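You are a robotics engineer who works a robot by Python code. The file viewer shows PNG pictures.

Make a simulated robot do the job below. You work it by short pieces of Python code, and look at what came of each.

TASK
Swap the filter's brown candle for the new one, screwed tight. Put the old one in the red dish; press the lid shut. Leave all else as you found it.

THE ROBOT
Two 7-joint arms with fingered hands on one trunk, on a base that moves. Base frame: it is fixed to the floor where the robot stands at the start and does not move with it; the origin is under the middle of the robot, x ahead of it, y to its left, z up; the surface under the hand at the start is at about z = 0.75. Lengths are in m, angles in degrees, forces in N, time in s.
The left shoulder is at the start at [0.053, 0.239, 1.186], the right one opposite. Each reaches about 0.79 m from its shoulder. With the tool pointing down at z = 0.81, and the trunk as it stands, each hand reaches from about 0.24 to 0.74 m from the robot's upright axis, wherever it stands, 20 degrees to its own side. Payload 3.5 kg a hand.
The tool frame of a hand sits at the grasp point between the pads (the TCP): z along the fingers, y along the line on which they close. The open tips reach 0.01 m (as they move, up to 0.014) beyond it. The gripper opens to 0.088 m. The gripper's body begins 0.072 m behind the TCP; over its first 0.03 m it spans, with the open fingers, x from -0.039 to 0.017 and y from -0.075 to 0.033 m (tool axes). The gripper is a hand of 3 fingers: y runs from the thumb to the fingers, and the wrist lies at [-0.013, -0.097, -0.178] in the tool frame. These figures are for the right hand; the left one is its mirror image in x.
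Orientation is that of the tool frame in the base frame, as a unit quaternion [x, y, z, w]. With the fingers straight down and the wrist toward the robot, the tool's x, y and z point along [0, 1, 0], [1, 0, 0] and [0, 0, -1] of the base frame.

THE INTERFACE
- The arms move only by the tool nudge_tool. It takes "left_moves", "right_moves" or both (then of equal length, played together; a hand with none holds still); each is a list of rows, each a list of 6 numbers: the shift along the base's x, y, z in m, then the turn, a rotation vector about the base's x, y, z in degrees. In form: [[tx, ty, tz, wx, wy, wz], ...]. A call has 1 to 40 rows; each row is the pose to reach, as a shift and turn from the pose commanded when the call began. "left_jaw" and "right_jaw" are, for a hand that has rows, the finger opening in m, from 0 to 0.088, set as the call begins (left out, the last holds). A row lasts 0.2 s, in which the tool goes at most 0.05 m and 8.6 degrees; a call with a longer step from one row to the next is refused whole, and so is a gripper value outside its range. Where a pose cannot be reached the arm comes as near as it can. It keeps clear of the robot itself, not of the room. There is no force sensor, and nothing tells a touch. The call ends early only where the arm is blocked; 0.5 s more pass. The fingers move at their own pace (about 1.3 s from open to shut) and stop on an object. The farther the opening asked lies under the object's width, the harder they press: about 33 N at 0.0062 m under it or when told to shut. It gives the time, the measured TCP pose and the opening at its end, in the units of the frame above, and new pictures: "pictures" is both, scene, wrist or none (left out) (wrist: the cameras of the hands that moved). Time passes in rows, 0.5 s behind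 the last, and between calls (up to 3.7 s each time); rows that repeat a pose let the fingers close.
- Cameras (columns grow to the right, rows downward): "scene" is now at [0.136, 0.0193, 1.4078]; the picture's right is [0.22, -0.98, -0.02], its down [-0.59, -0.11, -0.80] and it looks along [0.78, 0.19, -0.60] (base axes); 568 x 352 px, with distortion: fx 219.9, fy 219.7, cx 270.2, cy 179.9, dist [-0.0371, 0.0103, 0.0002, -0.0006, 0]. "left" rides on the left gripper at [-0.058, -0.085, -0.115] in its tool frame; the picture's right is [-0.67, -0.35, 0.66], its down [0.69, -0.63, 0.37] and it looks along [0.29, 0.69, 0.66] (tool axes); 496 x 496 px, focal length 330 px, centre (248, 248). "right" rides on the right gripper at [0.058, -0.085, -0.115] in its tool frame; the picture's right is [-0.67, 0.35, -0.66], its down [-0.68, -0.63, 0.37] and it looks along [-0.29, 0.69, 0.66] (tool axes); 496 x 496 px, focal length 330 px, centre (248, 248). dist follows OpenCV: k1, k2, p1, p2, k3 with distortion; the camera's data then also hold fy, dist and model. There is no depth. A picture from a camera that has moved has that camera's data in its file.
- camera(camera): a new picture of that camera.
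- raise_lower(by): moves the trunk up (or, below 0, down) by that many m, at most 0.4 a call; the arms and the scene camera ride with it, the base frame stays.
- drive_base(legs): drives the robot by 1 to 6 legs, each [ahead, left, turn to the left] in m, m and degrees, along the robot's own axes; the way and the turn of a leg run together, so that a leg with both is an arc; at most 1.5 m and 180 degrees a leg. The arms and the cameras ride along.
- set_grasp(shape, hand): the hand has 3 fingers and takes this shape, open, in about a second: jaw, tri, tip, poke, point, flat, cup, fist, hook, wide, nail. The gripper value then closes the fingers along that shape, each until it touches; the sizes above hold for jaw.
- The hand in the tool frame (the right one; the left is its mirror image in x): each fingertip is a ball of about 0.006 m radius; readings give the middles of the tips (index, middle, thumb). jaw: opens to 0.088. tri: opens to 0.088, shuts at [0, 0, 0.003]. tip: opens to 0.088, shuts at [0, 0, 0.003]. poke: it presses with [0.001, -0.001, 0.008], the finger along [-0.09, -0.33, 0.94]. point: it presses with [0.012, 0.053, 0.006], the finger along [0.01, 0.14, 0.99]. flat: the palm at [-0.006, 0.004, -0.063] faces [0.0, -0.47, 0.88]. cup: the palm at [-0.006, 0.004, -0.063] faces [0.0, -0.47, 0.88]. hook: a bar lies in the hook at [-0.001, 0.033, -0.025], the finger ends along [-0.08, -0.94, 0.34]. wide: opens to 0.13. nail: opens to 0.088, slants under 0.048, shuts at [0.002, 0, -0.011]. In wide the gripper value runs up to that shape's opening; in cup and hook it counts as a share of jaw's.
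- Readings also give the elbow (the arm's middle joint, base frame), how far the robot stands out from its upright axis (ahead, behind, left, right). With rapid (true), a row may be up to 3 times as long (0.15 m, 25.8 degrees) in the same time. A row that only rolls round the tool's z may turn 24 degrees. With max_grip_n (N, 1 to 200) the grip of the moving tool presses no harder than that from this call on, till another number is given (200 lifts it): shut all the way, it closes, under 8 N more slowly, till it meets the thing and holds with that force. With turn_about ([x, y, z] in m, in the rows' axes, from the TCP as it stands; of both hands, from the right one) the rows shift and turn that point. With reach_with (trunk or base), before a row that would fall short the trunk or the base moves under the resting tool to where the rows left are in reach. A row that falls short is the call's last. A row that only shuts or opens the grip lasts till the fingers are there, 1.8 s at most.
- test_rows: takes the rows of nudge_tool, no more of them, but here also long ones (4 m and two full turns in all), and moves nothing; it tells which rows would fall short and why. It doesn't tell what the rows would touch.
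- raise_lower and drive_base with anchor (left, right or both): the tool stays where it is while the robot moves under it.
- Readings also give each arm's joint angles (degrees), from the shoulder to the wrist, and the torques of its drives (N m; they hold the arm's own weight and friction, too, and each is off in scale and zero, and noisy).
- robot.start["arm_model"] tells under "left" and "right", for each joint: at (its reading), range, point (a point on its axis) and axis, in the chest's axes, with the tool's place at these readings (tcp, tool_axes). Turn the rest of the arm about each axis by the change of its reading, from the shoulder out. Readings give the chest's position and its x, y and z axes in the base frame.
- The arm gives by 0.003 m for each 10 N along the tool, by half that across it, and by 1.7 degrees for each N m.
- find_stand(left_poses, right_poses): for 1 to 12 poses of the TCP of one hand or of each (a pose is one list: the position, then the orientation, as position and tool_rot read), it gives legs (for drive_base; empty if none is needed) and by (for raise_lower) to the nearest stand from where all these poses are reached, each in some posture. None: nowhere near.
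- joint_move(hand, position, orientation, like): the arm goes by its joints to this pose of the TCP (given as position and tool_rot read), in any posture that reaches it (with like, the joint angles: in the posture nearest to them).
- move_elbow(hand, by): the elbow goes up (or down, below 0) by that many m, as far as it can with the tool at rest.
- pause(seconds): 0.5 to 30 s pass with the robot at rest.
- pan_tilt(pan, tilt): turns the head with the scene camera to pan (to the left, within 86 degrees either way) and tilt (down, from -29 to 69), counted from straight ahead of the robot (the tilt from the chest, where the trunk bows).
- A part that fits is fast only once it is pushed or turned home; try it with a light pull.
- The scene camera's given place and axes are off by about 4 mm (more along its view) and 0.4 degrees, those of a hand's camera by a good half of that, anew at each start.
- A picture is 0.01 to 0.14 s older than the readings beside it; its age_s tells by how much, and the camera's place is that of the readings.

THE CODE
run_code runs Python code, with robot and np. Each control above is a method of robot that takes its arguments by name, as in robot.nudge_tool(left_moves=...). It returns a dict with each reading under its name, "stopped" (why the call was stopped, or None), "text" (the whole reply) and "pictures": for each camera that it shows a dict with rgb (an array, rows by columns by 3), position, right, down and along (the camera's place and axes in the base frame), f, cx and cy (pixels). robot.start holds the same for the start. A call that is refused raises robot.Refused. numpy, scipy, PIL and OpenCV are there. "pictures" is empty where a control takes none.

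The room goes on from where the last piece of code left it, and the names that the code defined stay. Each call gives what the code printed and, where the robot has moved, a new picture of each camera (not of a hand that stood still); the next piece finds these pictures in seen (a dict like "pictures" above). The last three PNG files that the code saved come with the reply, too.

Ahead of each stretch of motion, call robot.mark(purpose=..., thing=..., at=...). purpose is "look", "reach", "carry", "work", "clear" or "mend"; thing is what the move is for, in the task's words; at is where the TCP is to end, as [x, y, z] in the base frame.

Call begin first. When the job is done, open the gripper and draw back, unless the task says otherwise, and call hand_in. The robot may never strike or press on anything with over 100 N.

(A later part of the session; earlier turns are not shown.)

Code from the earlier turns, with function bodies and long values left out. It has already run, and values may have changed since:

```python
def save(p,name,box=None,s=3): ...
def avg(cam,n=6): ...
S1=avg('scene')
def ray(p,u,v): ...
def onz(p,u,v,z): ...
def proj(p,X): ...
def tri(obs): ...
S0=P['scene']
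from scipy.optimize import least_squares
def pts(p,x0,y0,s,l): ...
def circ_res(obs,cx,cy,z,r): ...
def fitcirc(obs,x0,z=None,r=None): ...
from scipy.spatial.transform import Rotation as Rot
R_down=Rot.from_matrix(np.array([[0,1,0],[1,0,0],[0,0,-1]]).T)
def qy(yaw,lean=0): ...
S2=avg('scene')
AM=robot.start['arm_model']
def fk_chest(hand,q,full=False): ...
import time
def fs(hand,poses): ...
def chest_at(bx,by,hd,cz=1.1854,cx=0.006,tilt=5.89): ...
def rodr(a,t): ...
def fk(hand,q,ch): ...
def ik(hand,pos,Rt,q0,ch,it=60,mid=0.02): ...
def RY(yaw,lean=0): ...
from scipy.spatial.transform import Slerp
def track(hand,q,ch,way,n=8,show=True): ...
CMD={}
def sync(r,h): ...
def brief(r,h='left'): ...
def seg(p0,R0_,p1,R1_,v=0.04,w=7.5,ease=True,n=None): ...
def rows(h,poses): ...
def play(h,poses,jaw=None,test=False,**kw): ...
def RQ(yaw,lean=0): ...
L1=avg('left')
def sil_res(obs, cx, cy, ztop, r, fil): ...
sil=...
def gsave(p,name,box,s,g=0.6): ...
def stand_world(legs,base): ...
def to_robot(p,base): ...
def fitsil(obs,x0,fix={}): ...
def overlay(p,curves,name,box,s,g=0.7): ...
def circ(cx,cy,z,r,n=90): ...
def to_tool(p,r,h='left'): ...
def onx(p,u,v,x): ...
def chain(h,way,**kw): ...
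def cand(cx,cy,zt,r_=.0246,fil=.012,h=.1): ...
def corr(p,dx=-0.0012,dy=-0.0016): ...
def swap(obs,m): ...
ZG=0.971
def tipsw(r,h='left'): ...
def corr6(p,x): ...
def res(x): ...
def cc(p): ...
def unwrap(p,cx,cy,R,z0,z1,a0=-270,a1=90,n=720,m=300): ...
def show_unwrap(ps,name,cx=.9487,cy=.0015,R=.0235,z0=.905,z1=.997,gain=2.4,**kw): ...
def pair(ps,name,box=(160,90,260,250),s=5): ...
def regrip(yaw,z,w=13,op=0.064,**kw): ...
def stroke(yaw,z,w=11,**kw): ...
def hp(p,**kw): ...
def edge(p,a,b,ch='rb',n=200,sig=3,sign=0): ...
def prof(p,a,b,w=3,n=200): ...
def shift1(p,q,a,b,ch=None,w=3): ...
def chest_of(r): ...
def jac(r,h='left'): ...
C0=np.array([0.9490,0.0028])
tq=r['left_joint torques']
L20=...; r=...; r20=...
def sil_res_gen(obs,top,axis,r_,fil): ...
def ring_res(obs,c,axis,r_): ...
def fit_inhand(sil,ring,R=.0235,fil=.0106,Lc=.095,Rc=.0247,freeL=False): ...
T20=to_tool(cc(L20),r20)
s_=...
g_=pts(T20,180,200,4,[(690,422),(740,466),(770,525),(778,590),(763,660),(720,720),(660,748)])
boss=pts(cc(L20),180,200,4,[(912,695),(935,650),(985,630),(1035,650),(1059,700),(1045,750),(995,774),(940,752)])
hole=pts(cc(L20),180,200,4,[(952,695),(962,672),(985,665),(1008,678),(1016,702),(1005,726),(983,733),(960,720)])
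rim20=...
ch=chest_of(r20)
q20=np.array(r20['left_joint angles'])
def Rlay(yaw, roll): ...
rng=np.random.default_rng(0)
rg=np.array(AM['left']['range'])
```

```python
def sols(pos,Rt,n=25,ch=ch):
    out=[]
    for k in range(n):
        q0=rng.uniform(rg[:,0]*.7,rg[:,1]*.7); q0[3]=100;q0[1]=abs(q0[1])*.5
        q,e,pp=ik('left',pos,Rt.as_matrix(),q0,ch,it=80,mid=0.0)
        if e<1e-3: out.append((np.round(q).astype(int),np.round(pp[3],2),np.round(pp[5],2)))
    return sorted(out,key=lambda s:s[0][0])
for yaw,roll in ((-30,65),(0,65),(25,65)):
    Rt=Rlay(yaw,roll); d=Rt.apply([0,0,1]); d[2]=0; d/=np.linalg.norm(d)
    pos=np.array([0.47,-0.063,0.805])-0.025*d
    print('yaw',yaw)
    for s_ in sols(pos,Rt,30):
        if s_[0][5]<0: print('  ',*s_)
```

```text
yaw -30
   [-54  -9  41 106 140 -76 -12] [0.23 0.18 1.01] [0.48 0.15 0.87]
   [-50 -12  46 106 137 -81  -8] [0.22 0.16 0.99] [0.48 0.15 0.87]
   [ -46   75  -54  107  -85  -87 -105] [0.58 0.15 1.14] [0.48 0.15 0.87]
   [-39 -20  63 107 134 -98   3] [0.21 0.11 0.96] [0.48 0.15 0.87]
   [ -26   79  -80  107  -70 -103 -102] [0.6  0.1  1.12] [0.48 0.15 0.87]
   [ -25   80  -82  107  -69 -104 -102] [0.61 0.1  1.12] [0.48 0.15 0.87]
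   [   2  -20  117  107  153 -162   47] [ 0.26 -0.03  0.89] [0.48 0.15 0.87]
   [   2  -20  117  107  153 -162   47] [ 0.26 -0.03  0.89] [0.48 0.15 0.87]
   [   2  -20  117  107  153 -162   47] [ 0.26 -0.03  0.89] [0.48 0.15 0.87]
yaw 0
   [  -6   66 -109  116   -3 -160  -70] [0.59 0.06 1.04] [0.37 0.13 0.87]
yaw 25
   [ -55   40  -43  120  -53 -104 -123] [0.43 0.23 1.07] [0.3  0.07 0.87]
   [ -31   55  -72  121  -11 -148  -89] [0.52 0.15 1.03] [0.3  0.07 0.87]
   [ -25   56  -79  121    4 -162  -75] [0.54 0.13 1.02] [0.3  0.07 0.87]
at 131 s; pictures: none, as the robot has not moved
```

```python
HANDPTS=np.array([[0,.058,-.02,.008],[0,.05,-.055,.014],[0,.04,.003,.008],[0,-.04,.003,.008],[0,-.04,-.03,.012],[0,-.03,-.07,.022],[-.058,-.085,-.115,.028],[.0127,-.064,-.134,.048],[.0127,-.097,-.178,.06],[0,0,-.085,.025]])
def cand_pose(az,el,roll,c=np.array([0.468,-0.063])):
    z=np.array([np.cos(np.radians(el))*np.cos(np.radians(az)),np.cos(np.radians(el))*np.sin(np.radians(az)),-np.sin(np.radians(el))])
    y=np.array([-np.sin(np.radians(az)),np.cos(np.radians(az)),0]); x=np.cross(y,z)
    Rt=Rot.from_matrix(np.stack([x,y,z],1))*Rot.from_euler('z',roll,degrees=True)
    foot=np.r_[c+0.045*z[:2]/np.linalg.norm(z[:2]),0.750+0.025*np.cos(np.radians(el))+0.003]
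    return foot-0.074*z,Rt
res_=[]
t0=time.time()
for az in (-150,-130,-110,-90,-70,-50,50,70,90,110,130):
  for el in (22,35):
    for roll in range(-180,180,30):
        pos,Rt=cand_pose(az,el,roll)
        W=pos+Rt.apply(HANDPTS[:,:3]); low=W[:,2]-HANDPTS[:,3]
        if low[:5].min()<0.756 or low[5:].min()<0.787 or W[:,1].min()<-0.25: continue
        for q0 in ([0,40,40,110,40,-100,40],[0,40,0,110,-40,-100,-60],[-30,30,0,110,100,-90,0]):
            q,e,pp=ik('left',pos,Rt.as_matrix(),q0,ch,it=40,mid=0.3)
            mg=np.minimum(q-rg[:,0],rg[:,1]-q).min()
            if e<1e-3 and pp[3][0]>0.3: res_.append((np.linalg.norm(q-q20),az,el,roll,round(mg),np.round(q).astype(int),np.round(pp[3],2),np.round(pp[5],2)))
res_.sort(key=lambda a:a[0])
for a in [a for a in res_ if a[4]>8][:22]: print(round(a[0]),*a[1:])
print(time.time()-t0)
```

```text
117 -150 22 -120 11 [  52   14  136  115  -20 -142   40] [ 0.45 -0.25  0.98] [ 0.62 -0.02  0.95]
124 -150 35 -120 16 [  55    5  131  128  -15 -137   41] [ 0.41 -0.27  0.97] [ 0.58 -0.04  0.99]
128 -150 22 -150 13 [  53   14  134  105  -38 -141   68] [ 0.46 -0.25  0.98] [ 0.65 -0.05  0.93]
133 -150 35 -150 19 [  55    6  128  119  -32 -138   70] [ 0.41 -0.27  0.98] [ 0.62 -0.07  0.97]
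138 130 35 -60 21 [ -35   40   20  123  116 -124   48] [0.49 0.16 1.01] [ 0.59 -0.11  0.98]
139 110 35 -60 19 [ -31   51    9  125  114 -121   40] [0.54 0.13 1.03] [ 0.56 -0.15  0.98]
140 130 22 -60 33 [ -28   53    7  111  125 -119   49] [0.55 0.12 1.03] [ 0.62 -0.15  0.94]
141 130 35 -60 21 [-41  58  12 123 111 -97  39] [0.55 0.15 1.08] [ 0.59 -0.11  0.98]
141 110 35 -60 19 [ -32   63    3  125  111 -103   34] [0.58 0.12 1.08] [ 0.56 -0.15  0.98]
143 90 35 -60 16 [ -24   59   -4  128  112 -121   34] [0.57 0.1  1.04] [ 0.53 -0.18  0.98]
143 130 35 -30 32 [ -34   48   15  111  132 -116   14] [0.53 0.14 1.03] [ 0.63 -0.11  0.95]
144 130 22 -60 33 [ -29   64   -1  111  124 -102   41] [0.58 0.11 1.07] [ 0.62 -0.15  0.94]
145 90 35 -60 16 [ -23   67   -8  128  110 -110   30] [0.6  0.08 1.07] [ 0.53 -0.18  0.98]
145 110 22 -60 30 [ -19   62   -8  114  123 -117   43] [0.59 0.07 1.05] [ 0.58 -0.19  0.94]
145 130 22 -60 19 [  57   -4  121  113  -20 -140  -52] [ 0.37 -0.28  0.98] [ 0.62 -0.15  0.94]
147 110 22 -60 30 [ -18   67  -13  114  122 -109   40] [0.6  0.07 1.07] [ 0.58 -0.19  0.94]
147 110 35 -90 10 [ -30   55    2  134  100 -125   76] [0.55 0.12 1.04] [ 0.52 -0.16  1.  ]
147 130 35 -30 30 [ -36   57   10  111  132 -103    6] [0.55 0.14 1.06] [ 0.63 -0.11  0.95]
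148 110 35 -30 31 [ -26   60    1  113  132 -114    7] [0.57 0.1  1.05] [ 0.6  -0.16  0.95]
148 130 35 -90 13 [ -35   49   12  131  103 -124   85] [0.53 0.15 1.03] [ 0.55 -0.14  1.  ]
148 -150 22 -60 22 [ -38   -1   54  117  116 -122   77] [0.3  0.15 0.95] [0.58 0.07 0.94]
148 110 35 -90 10 [ -30   67   -4  134   97 -109   74] [0.59 0.11 1.09] [ 0.52 -0.16  1.  ]
11.414654970169067
at 131 s; pictures: none, as the robot has not moved
```

```python
FC=np.array([0.9386,0.0437])
def jpath(qa,qb,n=10,foot=np.array([-.002,0,.085])):
    for s in np.linspace(0,1,n+1):
        q=qa+(qb-qa)*s; p,T,pp,ax=fk('left',q,ch); f=p+T@foot
        print('  %.1f tcp'%s,np.round(p,3),'foot',np.round(f,3),'d_filter %.3f'%(np.linalg.norm(f[:2]-FC)-.105),'elbow',np.round(pp[3],2),'wrist',np.round(pp[5],2))
for az,el,roll in ((120,28,-35),(115,26,-50)):
    pos,Rt=cand_pose(az,el,roll)
    W=pos+Rt.apply(HANDPTS[:,:3]); print(az,el,roll,np.round(pos,3),np.round(W[:,2]-HANDPTS[:,3],3))
    qe,e,pp=ik('left',pos,Rt.as_matrix(),[-25,58,0,112,125,-115,30],ch,mid=0.1); print(np.round(qe),e,np.round(pp[3],2))
    qa,e,pp=ik('left',pos+[0.03,0,0.10],Rt.as_matrix(),qe,ch,mid=0.1); print(np.round(qa),e,np.round(pp[3],2))
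    jpath(q20,qa)
```

```text
120 28 -35 [ 0.478 -0.081  0.81 ] [0.782 0.796 0.78  0.821 0.832 0.836 0.921 0.848 0.873 0.825]
[ -26.   57.    2.  108.  134. -115.   17.] 4.529786112200033e-05 [0.57 0.11 1.04]
[ -37.   73.   17.  115.  152. -115.   19.] 8.155014025361993e-05 [0.6  0.11 1.13]
  0.0 tcp [0.948 0.006 1.148] foot [0.948 0.004 1.063] d_filter -0.064 elbow [ 0.65 -0.04  1.14] wrist [0.85 0.03 1.33]
  0.1 tcp [ 0.95  -0.022  1.174] foot [ 0.959 -0.016  1.09 ] d_filter -0.042 elbow [ 0.64 -0.03  1.13] wrist [ 0.84 -0.    1.34]
  0.2 tcp [ 0.943 -0.062  1.185] foot [ 0.959 -0.05   1.102] d_filter -0.009 elbow [ 0.64 -0.01  1.13] wrist [ 0.83 -0.04  1.35]
  0.3 tcp [ 0.926 -0.108  1.175] foot [ 0.946 -0.091  1.094] d_filter 0.030 elbow [ 0.64 -0.    1.12] wrist [ 0.81 -0.08  1.34]
  0.4 tcp [ 0.898 -0.151  1.145] foot [ 0.918 -0.13   1.065] d_filter 0.070 elbow [0.64 0.01 1.12] wrist [ 0.8  -0.12  1.32]
  0.5 tcp [ 0.857 -0.183  1.098] foot [ 0.875 -0.157  1.019] d_filter 0.106 elbow [0.63 0.03 1.12] wrist [ 0.78 -0.15  1.28]
  0.6 tcp [ 0.804 -0.198  1.041] foot [ 0.815 -0.165  0.964] d_filter 0.138 elbow [0.63 0.04 1.12] wrist [ 0.76 -0.18  1.24]
  0.7 tcp [ 0.739 -0.192  0.985] foot [ 0.74  -0.151  0.91 ] d_filter 0.174 elbow [0.62 0.06 1.12] wrist [ 0.74 -0.19  1.19]
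  0.8 tcp [ 0.665 -0.166  0.938] foot [ 0.653 -0.117  0.87 ] d_filter 0.223 elbow [0.61 0.08 1.12] wrist [ 0.72 -0.19  1.13]
  0.9 tcp [ 0.586 -0.126  0.912] foot [ 0.56  -0.068  0.855] d_filter 0.289 elbow [0.61 0.09 1.12] wrist [ 0.69 -0.18  1.08]
  1.0 tcp [ 0.508 -0.081  0.91 ] foot [ 0.469 -0.016  0.871] d_filter 0.368 elbow [0.6  0.11 1.13] wrist [ 0.65 -0.15  1.03]
115 26 -50 [ 0.477 -0.082  0.808] [0.769 0.784 0.771 0.826 0.837 0.837 0.922 0.855 0.885 0.82 ]
[ -24.   60.   -2.  113.  126. -113.   31.] 3.263679603997405e-05 [0.58 0.1  1.05]
[ -37.   76.   16.  120.  144. -113.   32.] 6.832244336722923e-05 [0.61 0.1  1.14]
  0.0 tcp [0.948 0.006 1.148] foot [0.948 0.004 1.063] d_filter -0.064 elbow [ 0.65 -0.04  1.14] wrist [0.85 0.03 1.33]
  0.1 tcp [ 0.95  -0.02   1.181] foot [ 0.96  -0.015  1.097] d_filter -0.042 elbow [ 0.64 -0.03  1.14] wrist [ 0.84 -0.    1.35]
  0.2 tcp [ 0.943 -0.061  1.197] foot [ 0.961 -0.05   1.115] d_filter -0.009 elbow [ 0.64 -0.01  1.13] wrist [ 0.82 -0.04  1.36]
  0.3 tcp [ 0.926 -0.11   1.193] foot [ 0.949 -0.094  1.112] d_filter 0.033 elbow [ 0.64 -0.    1.13] wrist [ 0.8  -0.08  1.35]
  0.4 tcp [ 0.899 -0.157  1.166] foot [ 0.922 -0.136  1.087] d_filter 0.076 elbow [0.64 0.01 1.13] wrist [ 0.79 -0.13  1.33]
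  0.5 tcp [ 0.859 -0.193  1.119] foot [ 0.879 -0.168  1.041] d_filter 0.115 elbow [0.63 0.03 1.13] wrist [ 0.77 -0.16  1.3 ]
  0.6 tcp [ 0.806 -0.211  1.06 ] foot [ 0.82  -0.179  0.982] d_filter 0.147 elbow [0.63 0.04 1.13] wrist [ 0.75 -0.19  1.25]
  0.7 tcp [ 0.742 -0.206  0.999] foot [ 0.746 -0.165  0.924] d_filter 0.180 elbow [0.63 0.05 1.13] wrist [ 0.72 -0.21  1.2 ]
  0.8 tcp [ 0.667 -0.179  0.946] foot [ 0.659 -0.128  0.879] d_filter 0.223 elbow [0.62 0.07 1.13] wrist [ 0.7  -0.21  1.15]
  0.9 tcp [ 0.588 -0.135  0.914] foot [ 0.566 -0.074  0.859] d_filter 0.286 elbow [0.61 0.08 1.14] wrist [ 0.66 -0.2   1.09]
  1.0 tcp [ 0.507 -0.083  0.908] foot [ 0.473 -0.013  0.872] d_filter 0.364 elbow [0.61 0.1  1.14] wrist [ 0.63 -0.17  1.05]
at 131 s; pictures: none, as the robot has not moved
```

```python
posD,RD=cand_pose(120,28,-35)
qa=[-37,73,17,115,152,-115,19]
pa=posD+[0.02,0,0.08]
qa,e,pp=ik('left',pa,RD.as_matrix(),[-31,62,10,113,147,-120,20],ch,mid=0.1); print(np.round(qa),e)
robot.mark(purpose="carry", thing="the old brown candle to the red dish", at=[float(x) for x in posD])
r=robot.joint_move(hand='left',position=[float(x) for x in pa],orientation=[float(x) for x in RD.as_quat()],like=[float(x) for x in qa])
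brief(r); print(r['left_fingertips']); sync(r,'left'); r21=r
L21=avg('left'); S21=avg('scene')
gsave(L21,'a.png',None,2.5,0.8); save(S21,'b.png',(130,100,400,352),5)
```

```text
[ -34.   68.   14.  115.  148. -117.   22.] 7.180012879137477e-05
t 135.0 stopped None pos [0.4985, -0.0812, 0.8904] ypr [-131.8   30.5  -56.8] open 0.0288 
  q [-36.5, 71.2, 14.3, 115.5, 147.7, -112.2, 17.7] elbow [0.5962, 0.1126, 1.1193] 
  tq [0.37, 5.31, 4.84, 1.96, 0.45, -0.11, -0.08] base [0.1022, -0.0657, -76.5] chest [0.103, -0.0687, 1.1833]
[[-0.0059, 0.0211, 0.0036], [0.0078, 0.0264, 0.0043], [-0.0007, -0.0249, 0.0022]]
at 135 s; pictures: scene, left, a.png, b.png
```

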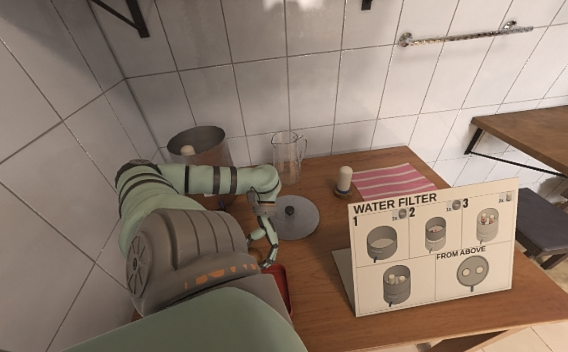

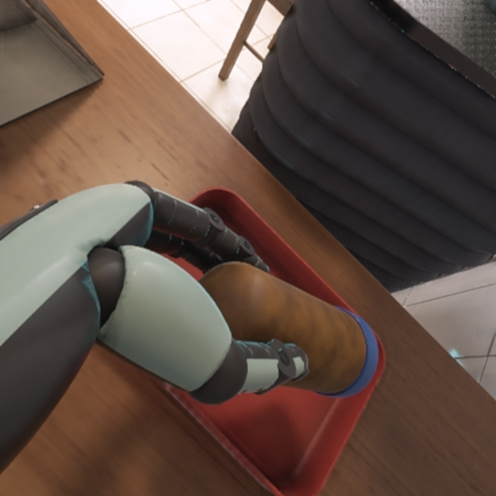

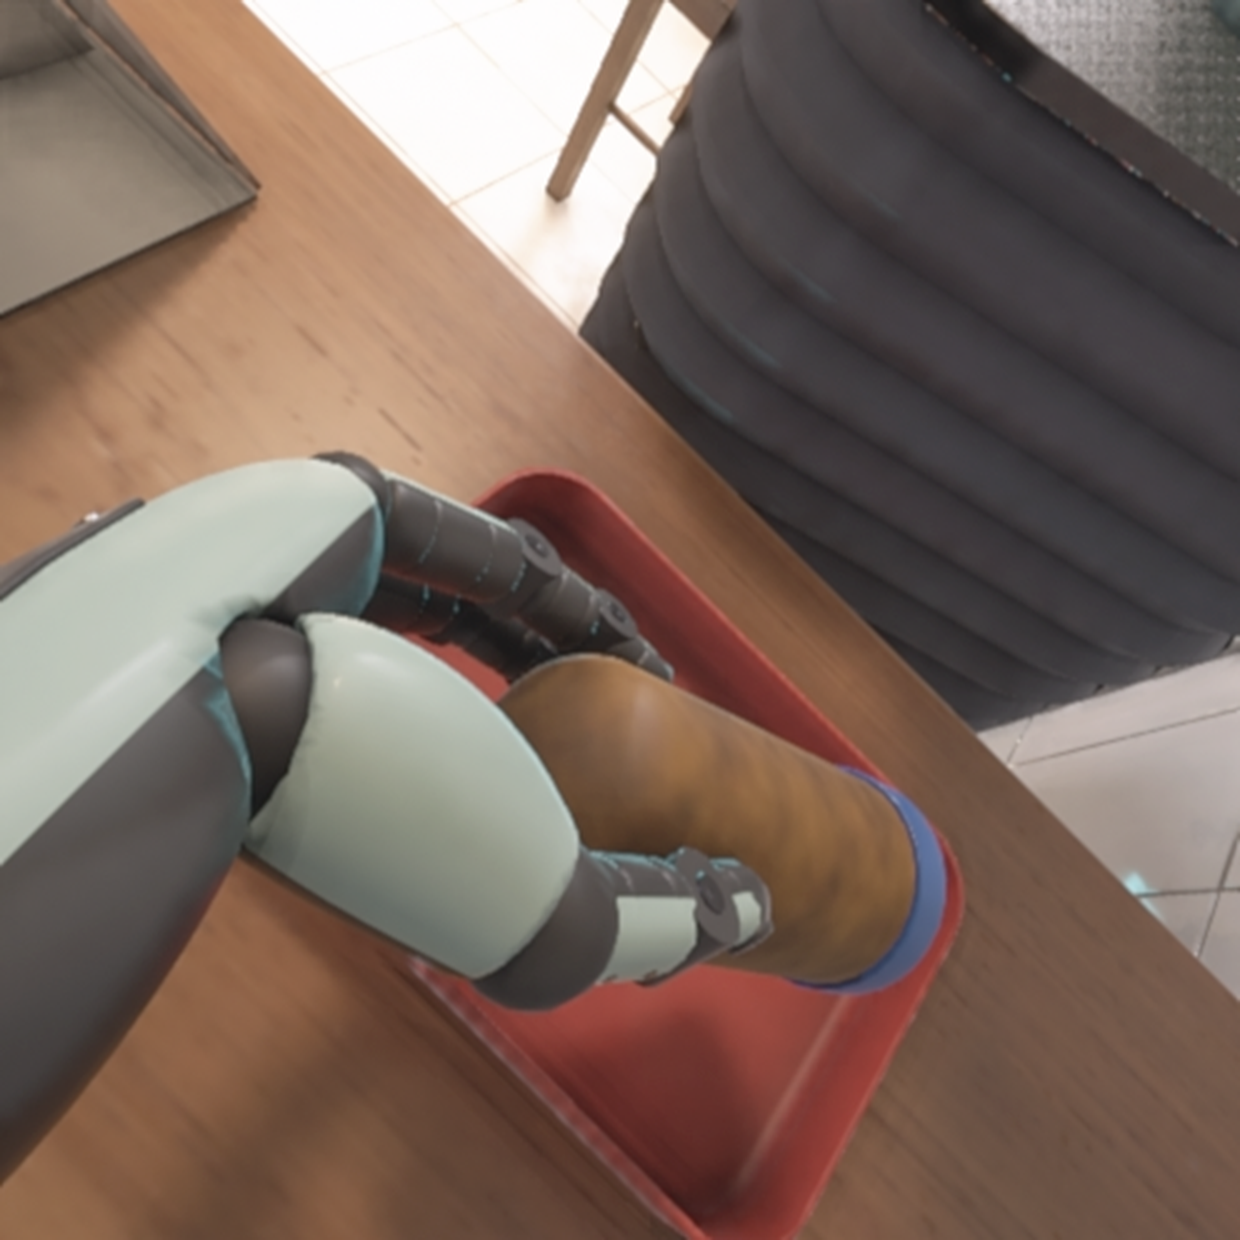

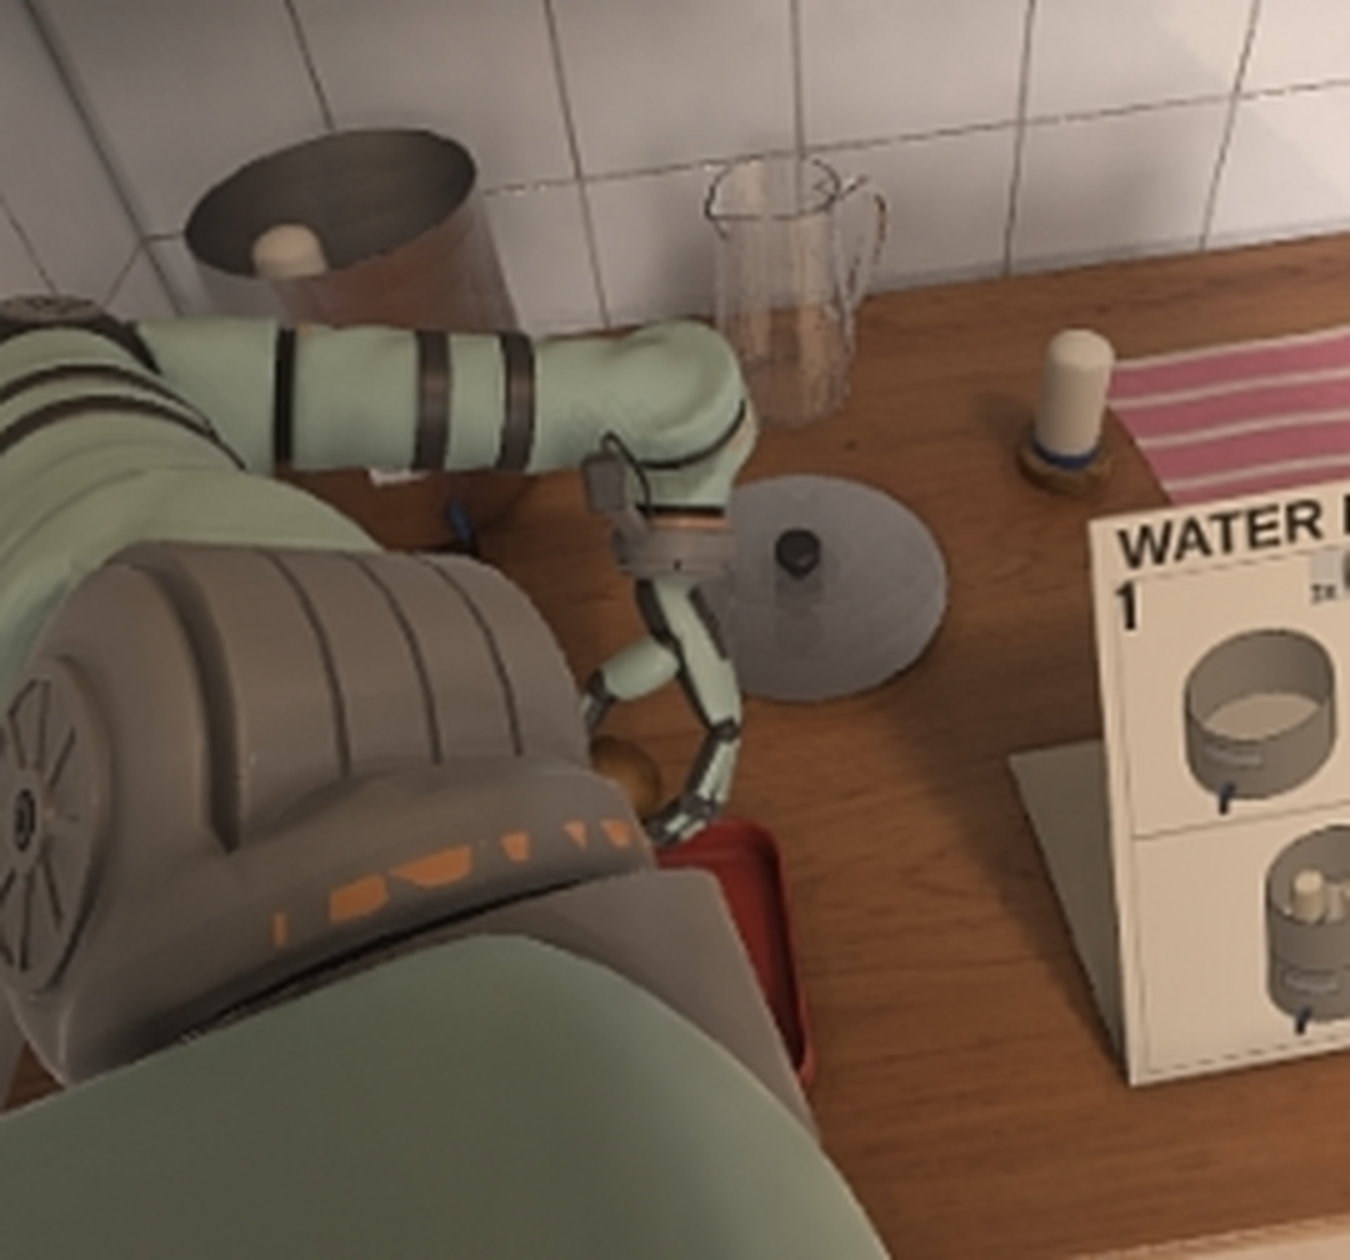

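```python
L21c=cc(L21)
print('card corner',tri([(L21c,258/2.5,192/2.5),(S21,130+1131/5,100+1084/5)]))
print('card corner on z',onz(L21c,258/2.5,192/2.5,.75),onz(S21,130+1131/5,100+1084/5,.75))
print('dish corner',tri([(L21c,555/2.5,470/2.5),(S21,130+808/5,100+1085/5)]))
for z in(.775,.785):
  print(z,[np.round(onz(L21c,u/2.5,v/2.5,z)[:2],3) for u,v in [(480,500),(550,468),(600,490),(940,835),(963,905),(800,1235),(680,1235),(410,965)]])
T21=to_tool(L21c,r21)
s_=pts(T21,0,0,2.5,[(500,700),(535,670),(580,654),(620,659),(700,697),(800,745),(730,966),(790,979)])
g_=pts(T21,0,0,2.5,[(865,785),(900,820),(916,875),(908,925),(880,963),(840,982)])
top21,ax21=fit_inhand(s_,g_,freeL=True)
for nm,pt in (('top',top21),('collar bottom',top21+0.1*ax21),('stub',top21+0.115*ax21)): print(nm,np.round(posD+RD.apply(pt),3))
```

```text
card corner (array([ 0.35862453, -0.32190625,  0.74943453]), [array([-0.1, -0. ]), array([-0.,  0.])])
card corner on z [ 0.3590189  -0.32144089  0.75      ] [ 0.35850184 -0.32176929  0.75      ]
dish corner (array([ 0.38609978, -0.15577793,  0.77877416]), [array([-1.8, -1.4]), array([-0.7,  0.3])])
0.775 [array([ 0.414, -0.165]), array([ 0.384, -0.156]), array([ 0.377, -0.137]), array([0.394, 0.042]), array([0.41 , 0.061]), array([0.529, 0.054]), array([0.549, 0.021]), array([ 0.54 , -0.085])]
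0.785 [array([ 0.419, -0.163]), array([ 0.391, -0.154]), array([ 0.384, -0.136]), array([0.4  , 0.036]), array([0.416, 0.054]), array([0.531, 0.047]), array([0.549, 0.016]), array([ 0.541, -0.086])]
top [ 0.0067 -0.0005 -0.0275] tilt deg [-0.3 -1. ] L 0.0918 collar [ 0.0062 -0.0021  0.0642] res [ 0.1 -0.  -0.1 -0.3  0.   0.8 -0.3  0.1 -0.3 -0.4 -0.1  0.2  0.2 -0. ]
top [ 0.495 -0.102  0.818]
collar bottom [ 0.452 -0.024  0.772]
stub [ 0.445 -0.012  0.766]
at 135 s; pictures: none, as the robot has not moved
```

```python
pe=posD+[-0.003,0.002,0.003]
ps=seg(*CMD['left'],pe,RD,v=0.022)
print(play('left',ps,test=True))
robot.mark(purpose="carry", thing="the old brown candle to the red dish", at=[float(x) for x in pe])
r=play('left',ps); brief(r)
robot.mark(purpose="clear", thing="the old brown candle", at=[float(x) for x in pe+[0.03,-0.04,0.07]])
r=play('left',[CMD['left']],jaw=0.075); brief(r)
L22=avg('left',3); gsave(L22,'a.png',None,2,0.8)
```

```text
every row is in reach
t 136.3 stopped None pos [0.4747, -0.0794, 0.8142] ypr [-132.1   30.5  -57.5] open 0.0288 
  q [-27.5, 60.4, 1.0, 109.4, 134.4, -111.2, 15.4] elbow [0.5729, 0.1053, 1.0588] 
  tq [0.03, 5.66, 3.54, 3.39, 0.16, -0.16, -0.13] base [0.1022, -0.0657, -76.5] chest [0.1021, -0.0682, 1.1856]
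t 138.4 stopped None pos [0.4755, -0.0776, 0.8133] ypr [-132.    30.5  -57.1] open 0.0749 
  q [-27.7, 60.3, 1.2, 109.3, 134.2, -111.1, 15.1] elbow [0.5729, 0.105, 1.0542] 
  tq [0.13, 5.7, 4.25, 3.11, 0.18, -0.16, -0.15] base [0.1022, -0.0657, -76.5] chest [0.102, -0.0681, 1.1855]
at 138 s; pictures: scene, left, a.png
```

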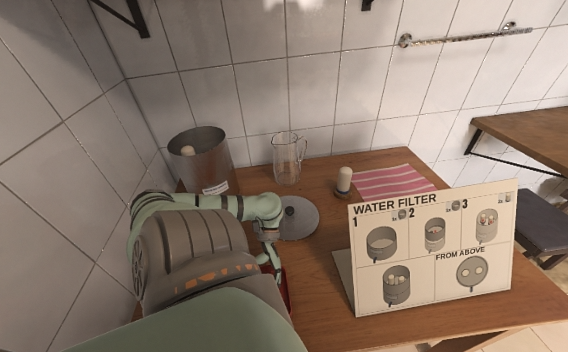

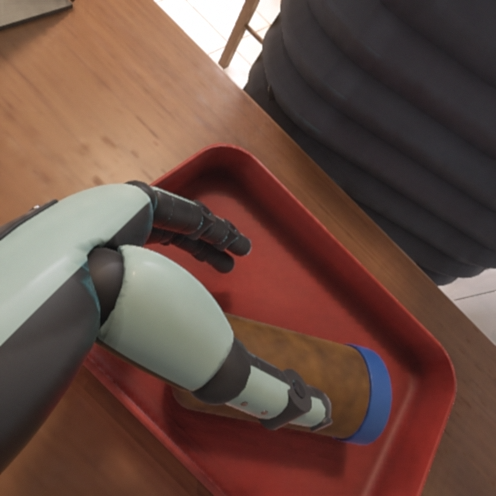

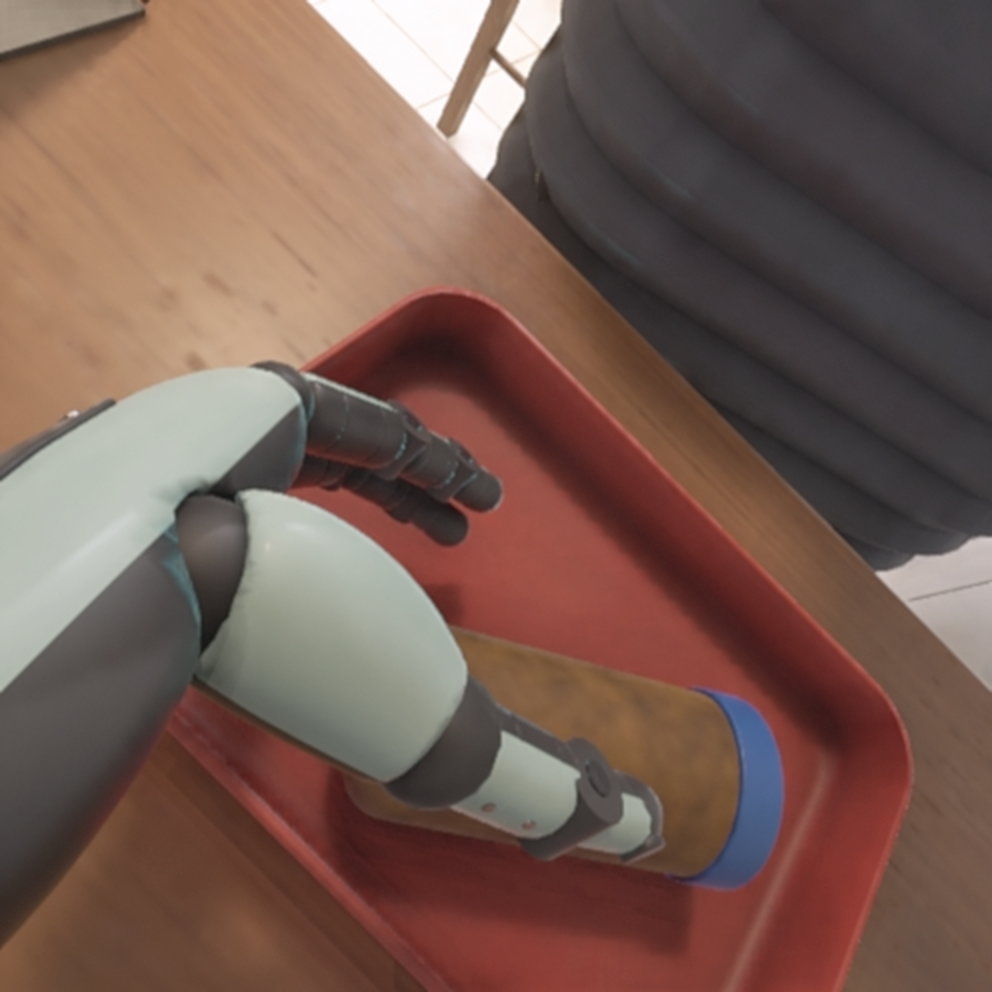

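```python
from scipy.interpolate import CubicSpline
from scipy.spatial.transform import RotationSpline
def smooth(h,way,v=0.042,w=7.6,start=None):
    p0,R0_=start or CMD[h]
    Ps=[p0]+[np.array(p,float) for p,R in way]; Rs=Rot.concatenate([R0_]+[R for p,R in way])
    d=[max(np.linalg.norm(Ps[i+1]-Ps[i])/v,np.degrees((Rs[i+1]*Rs[i].inv()).magnitude())/w) for i in range(len(way))]
    t=np.r_[0,np.cumsum(d)]
    cs=CubicSpline(t,Ps,bc_type='natural'); rs=RotationSpline(t,Rs)
    tt=np.linspace(0,t[-1],400); P_=cs(tt); R_=rs(tt)
    dl=np.maximum(np.linalg.norm(np.diff(P_,axis=0),axis=1)/v,np.degrees((R_[1:]*R_[:-1].inv()).magnitude())/w); L=np.r_[0,np.cumsum(dl)]
    n=int(np.ceil(L[-1]))+2; wts=np.ones(n); wts[[0,-1]]=0.4; 
    if n>4: wts[[1,-2]]=0.8
    s=np.cumsum(wts)/wts.sum()*L[-1]; ti=np.interp(s,L,tt)
    return [(cs(x),rs(x)) for x in ti]
def simrows(ps,r,every=3):
    ch=chest_of(r); q=np.array(r['left_joint angles'])
    for i,(p,R) in enumerate(ps):
        q,e,pp=ik('left',p,R.as_matrix(),q,ch)
        if i%every==0 or i==len(ps)-1: print(i,np.round(p,3),'e%.3f'%e,np.round(q).astype(int),'el',np.round(pp[3],2),'wr',np.round(pp[5],2))
NC=np.array([0.789,-0.477])
Rm=Slerp([0,1],Rot.concatenate([RD,RQ(-42)]))
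ps=smooth('left',[([0.515,-0.10,0.875],Rm(0.12)),([0.64,-0.23,0.94],Rm(0.62)),([0.765,-0.45,0.935],RQ(-42))])
print(len(ps)); simrows(ps,r); print(play('left',ps,test=True))
print(play('left',ps[::3]+[ps[-1],(np.r_[NC,0.835],RQ(-42))],test=True))
```

```text
16
0 [ 0.483 -0.083  0.826] e0.000 [ -29   62    4  110  135 -110   16] el [0.58 0.11 1.07] wr [ 0.63 -0.15  0.95]
3 [ 0.544 -0.12   0.907] e0.000 [ -40   70   27  115  139 -103   23] el [0.59 0.12 1.13] wr [ 0.67 -0.15  1.07]
6 [ 0.601 -0.177  0.936] e0.000 [-38  70  37 115 126 -96  34] el [0.59 0.12 1.13] wr [ 0.68 -0.16  1.12]
9 [ 0.662 -0.265  0.94 ] e0.000 [-24  75  28 110 105 -84  48] el [0.62 0.07 1.13] wr [ 0.68 -0.21  1.13]
12 [ 0.723 -0.371  0.938] e0.000 [  6  79   0  97  85 -77  61] el [ 0.64 -0.02  1.13] wr [ 0.69 -0.3   1.13]
15 [ 0.765 -0.45   0.935] e0.000 [ 28  70 -14  81  69 -80  66] el [ 0.63 -0.1   1.09] wr [ 0.7  -0.38  1.11]
every row is in reach
every row is in reach
at 138 s; pictures: scene
```

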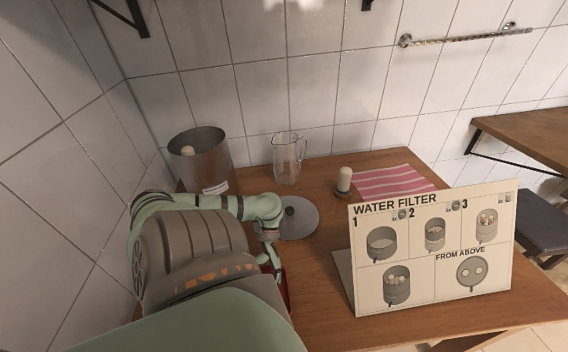

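```python
robot.mark(purpose="reach", thing="the new candle", at=[0.789,-0.477,0.84])
r=play('left',ps,jaw=0.072); brief(r); r23=r
L23=avg('left'); S23=avg('scene')
overlay(cc(L23),[(cand(.789,-.477,.875,.0235,.0106,.095),'lime')],'a.png',(150,150,496,496),3.5,0.9)
```

```text
t 142.1 stopped None pos [0.7653, -0.4508, 0.9355] ypr [-42.    0.1  -0.2] open 0.0721 
  q [26.4, 68.2, -9.7, 82.4, 68.6, -81.5, 65.2] elbow [0.6311, -0.0967, 1.0873] 
  tq [6.75, 7.68, 5.99, 3.07, -0.28, 0.03, -0.09] base [0.1022, -0.0657, -76.5] chest [0.1025, -0.0706, 1.1856]
at 142 s; pictures: scene, left, a.png
```

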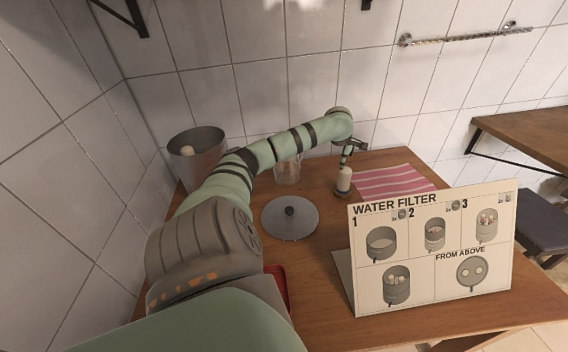

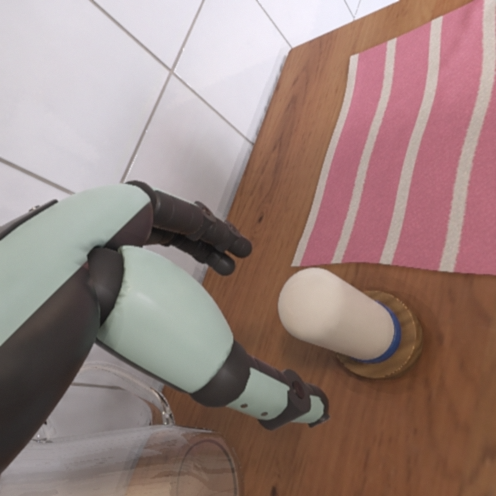

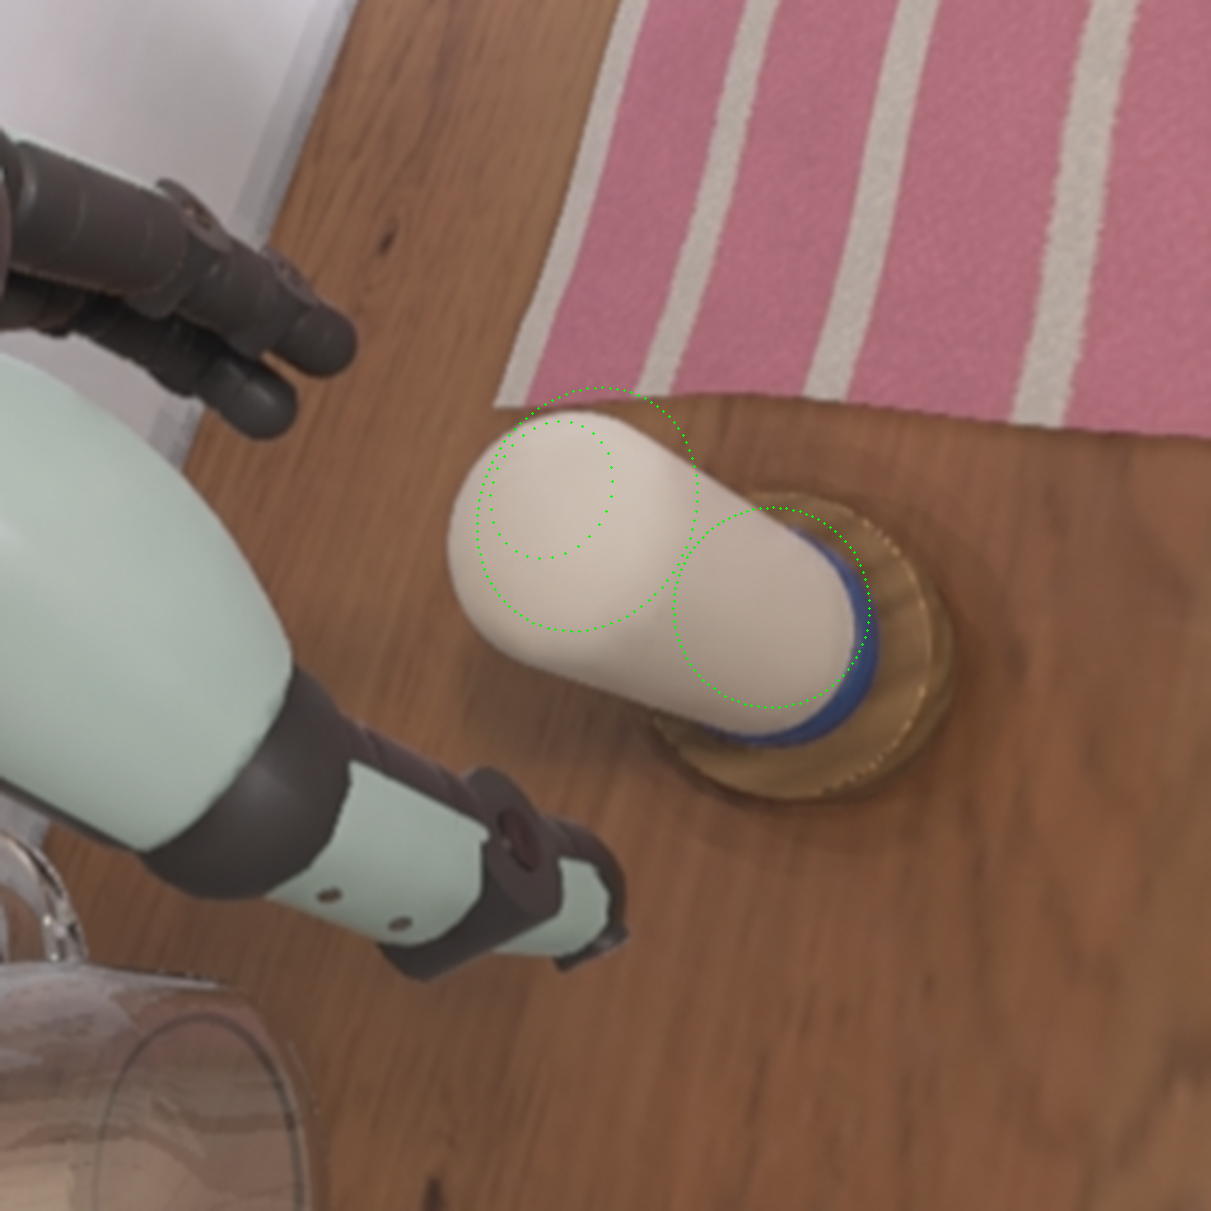

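```python
L23c=cc(L23)
sN=pts(L23c,150,150,3.5,[(448,545),(460,490),(495,443),(540,417),(580,411),(630,426),(700,466),(770,510),(462,602),(495,645),(560,676),(640,704)])
gN=pts(L23c,150,150,3.5,[(815,545),(845,585),(855,635),(842,685),(805,723),(760,736)])
def f(x,R):
    return np.r_[sil_res_gen(sN,x[:3],[0,0,-1.],R,x[3]),ring_res(gN,x[:3]-[0,0,x[4]],[0,0,-1.],R)]
for R in(.023,.0235,.0245):
    s=least_squares(lambda x:f(x,R),[.785,-.47,.875,.01,.092],x_scale=.01,jac='3-point'); print(R,np.round(s.x,4),np.round(s.fun,1))
hbN=pts(L23c,150,150,3.5,[(920,555),(955,650),(935,730),(880,785)])
print('cloth corner',onz(L23c,150+495/3.5,150+406/3.5,.750), tri([(L23c,150+495/3.5,150+406/3.5),(cc(L1),305+178/9,30+608/9)]))
print(fitsil(sN+[(cc(L1),u,v) for p,u,v in sil if p is L1],[.785,-.47,.875,.0235,.0106]))
save(S23,'a.png',(315,140,375,210),14)
print((proj(S23,[[.783,-.470,.876],[.783,-.470,.749]])-[315,140])*14)
```

```text
0.023 [ 0.7819 -0.4685  0.8927  0.0186  0.0896] [ 0.1 -0.1 -0.1  0.1  0.2 -0.5  0.2  0.6 -0.   0.  -0.2 -0.  -0.2 -0.3
 -0.1  0.2  0.2 -0. ]
0.0235 [ 0.7844 -0.4691  0.8894  0.0191  0.0916] [ 0.1 -0.1 -0.1  0.1  0.2 -0.5  0.2  0.6 -0.   0.  -0.2 -0.  -0.2 -0.3
 -0.1  0.2  0.2 -0. ]
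0.0245 [ 0.7895 -0.4704  0.8826  0.0198  0.0954] [ 0.1 -0.1 -0.1  0.1  0.2 -0.5  0.2  0.6 -0.   0.  -0.2 -0.  -0.2 -0.3
 -0.2  0.2  0.2 -0. ]
cloth corner [ 0.90687226 -0.53119691  0.75      ] (array([ 0.90354724, -0.52901376,  0.75680057]), [array([-1.5, -0.1]), array([1., 0.])])
(array([ 0.792 , -0.4709,  0.8862,  0.0245,  0.0265]), array([-1.1, -1.6, -1.3, -0.3,  0.3,  0.1,  0.9,  1.3, -0.5,  0.1,  0.2,
        0.4,  0.4, -0. , -0.4,  2. ,  0.9,  0.1,  0.8,  1.1, -1. , -1.1,
       -1.1]))
[[416.09965525 430.54390218]
 [361.42085717 771.8099131 ]]
at 142 s; pictures: a.png
```

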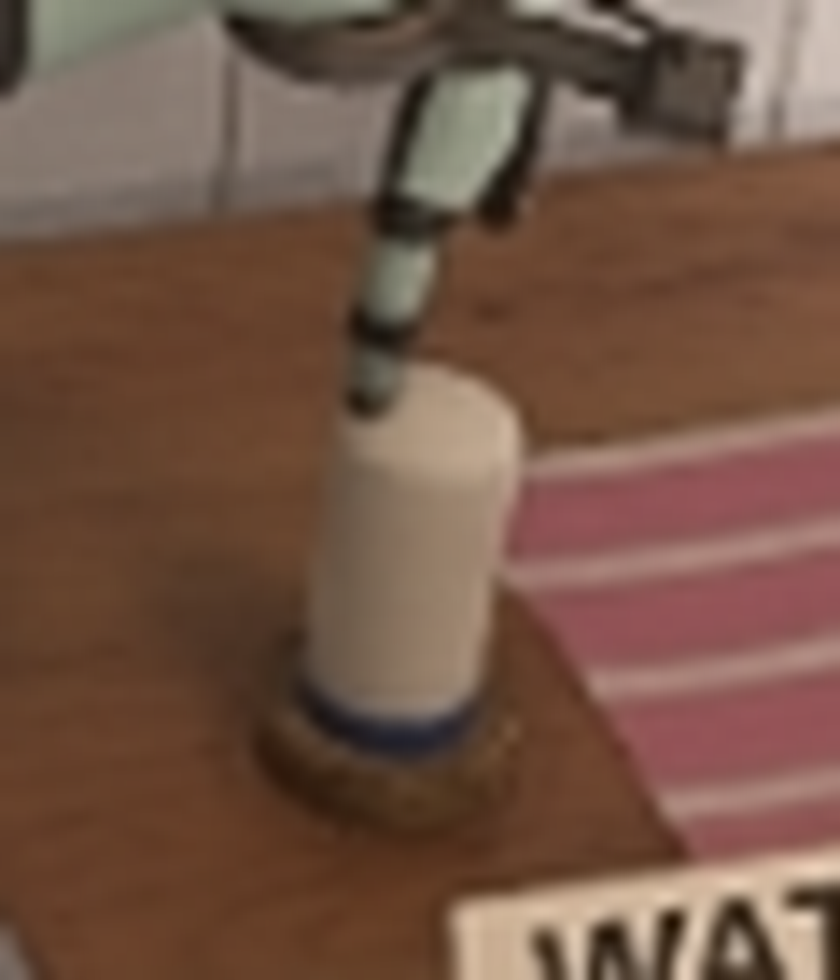

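```python
robot.mark(purpose="reach", thing="the new candle", at=[0.787,-0.47,0.85])
r=play('left',seg(*CMD['left'],[0.7865,-0.4702,0.895],RQ(-42),v=0.025)); brief(r); r24=r
L24=avg('left')
overlay(cc(L24),[(cand(.787,-.4698,.886,.024,.019,.0935),'lime')],'a.png',(170,190,430,430),5,1.0)
```

```text
t 143.2 stopped None pos [0.7864, -0.469, 0.8943] ypr [-42.1  -0.   -0.3] open 0.0721 
  q [31.3, 62.5, -12.9, 70.2, 63.0, -73.6, 56.9] elbow [0.6168, -0.1238, 1.0686] 
  tq [7.15, 8.19, 5.38, 3.41, -0.3, 0.05, -0.08] base [0.1022, -0.0657, -76.5] chest [0.1024, -0.0706, 1.1856]
at 143 s; pictures: scene, left, a.png
```

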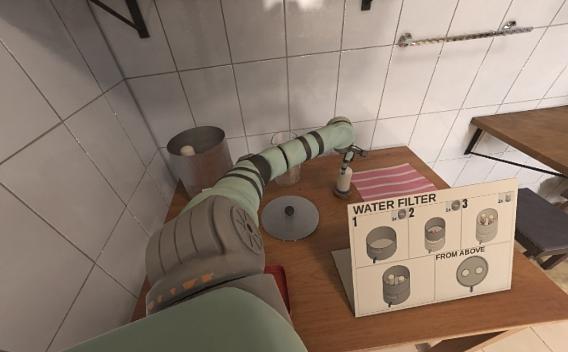

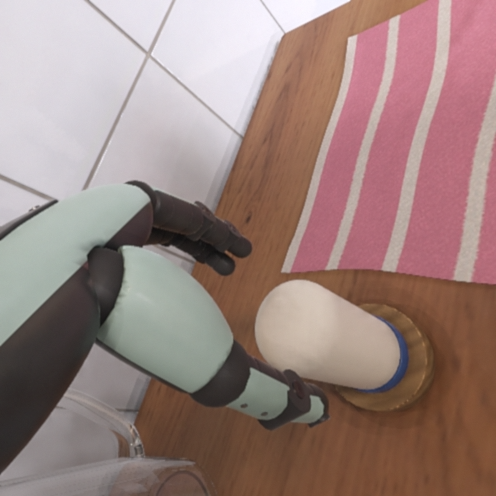

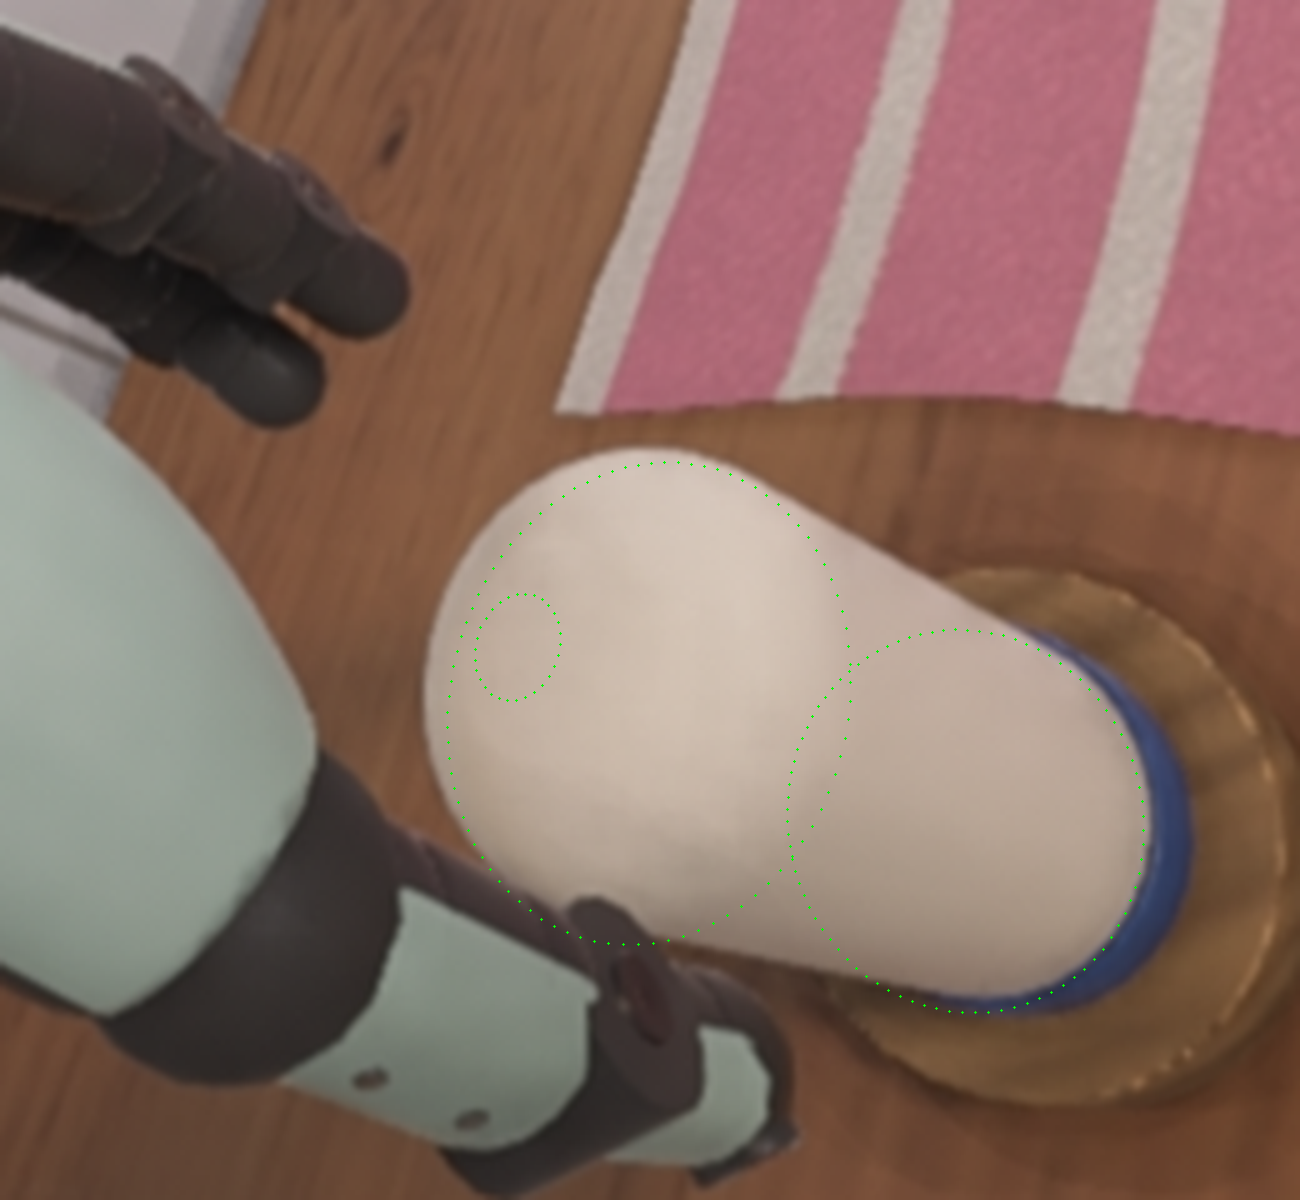

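```python
L24c=cc(L24)
sN2=pts(L24c,170,190,5,[(424,690),(440,600),(490,520),(565,465),(650,446),(730,463),(830,519),(930,576),(440,790),(480,865),(700,944),(820,969)])
gN2=pts(L24c,170,190,5,[(1065,660),(1120,720),(1150,820),(1130,910),(1075,972),(1000,997)])
def f(x):
    return np.r_[sil_res_gen(sN+sN2,x[:3],[0,0,-1.],x[5],x[3]),ring_res(gN+gN2,x[:3]-[0,0,x[4]],[0,0,-1.],x[5])]
s=least_squares(f,[.787,-.47,.885,.015,.092,.024],x_scale=.01,jac='3-point'); print(np.round(s.x,4),np.round(s.fun,1))
print(tri([(L23c,150+495/3.5,150+406/3.5),(L24c,170+555/5,190+413/5)]))
```

```text
[ 0.7953 -0.472   0.8697  0.0133  0.096   0.0256] [ 0.3  0.3  0.  -0.1 -0.2 -0.7  0.2  0.6 -0.2 -0.2 -0.   0.1 -0.2 -0.
 -0.1 -0.1  0.1  0.2  0.3  0.4 -0.   0.6 -0.2 -0.3 -0.3 -0.6 -0.5 -0.2
 -0.  -0.1 -0.1  0.1  0.5  0.6  0.3 -0.3]
(array([ 0.91913348, -0.53599198,  0.7349026 ]), [array([-0. , -0.1]), array([0. , 0.1])])
at 143 s; pictures: none, as the robot has not moved
```

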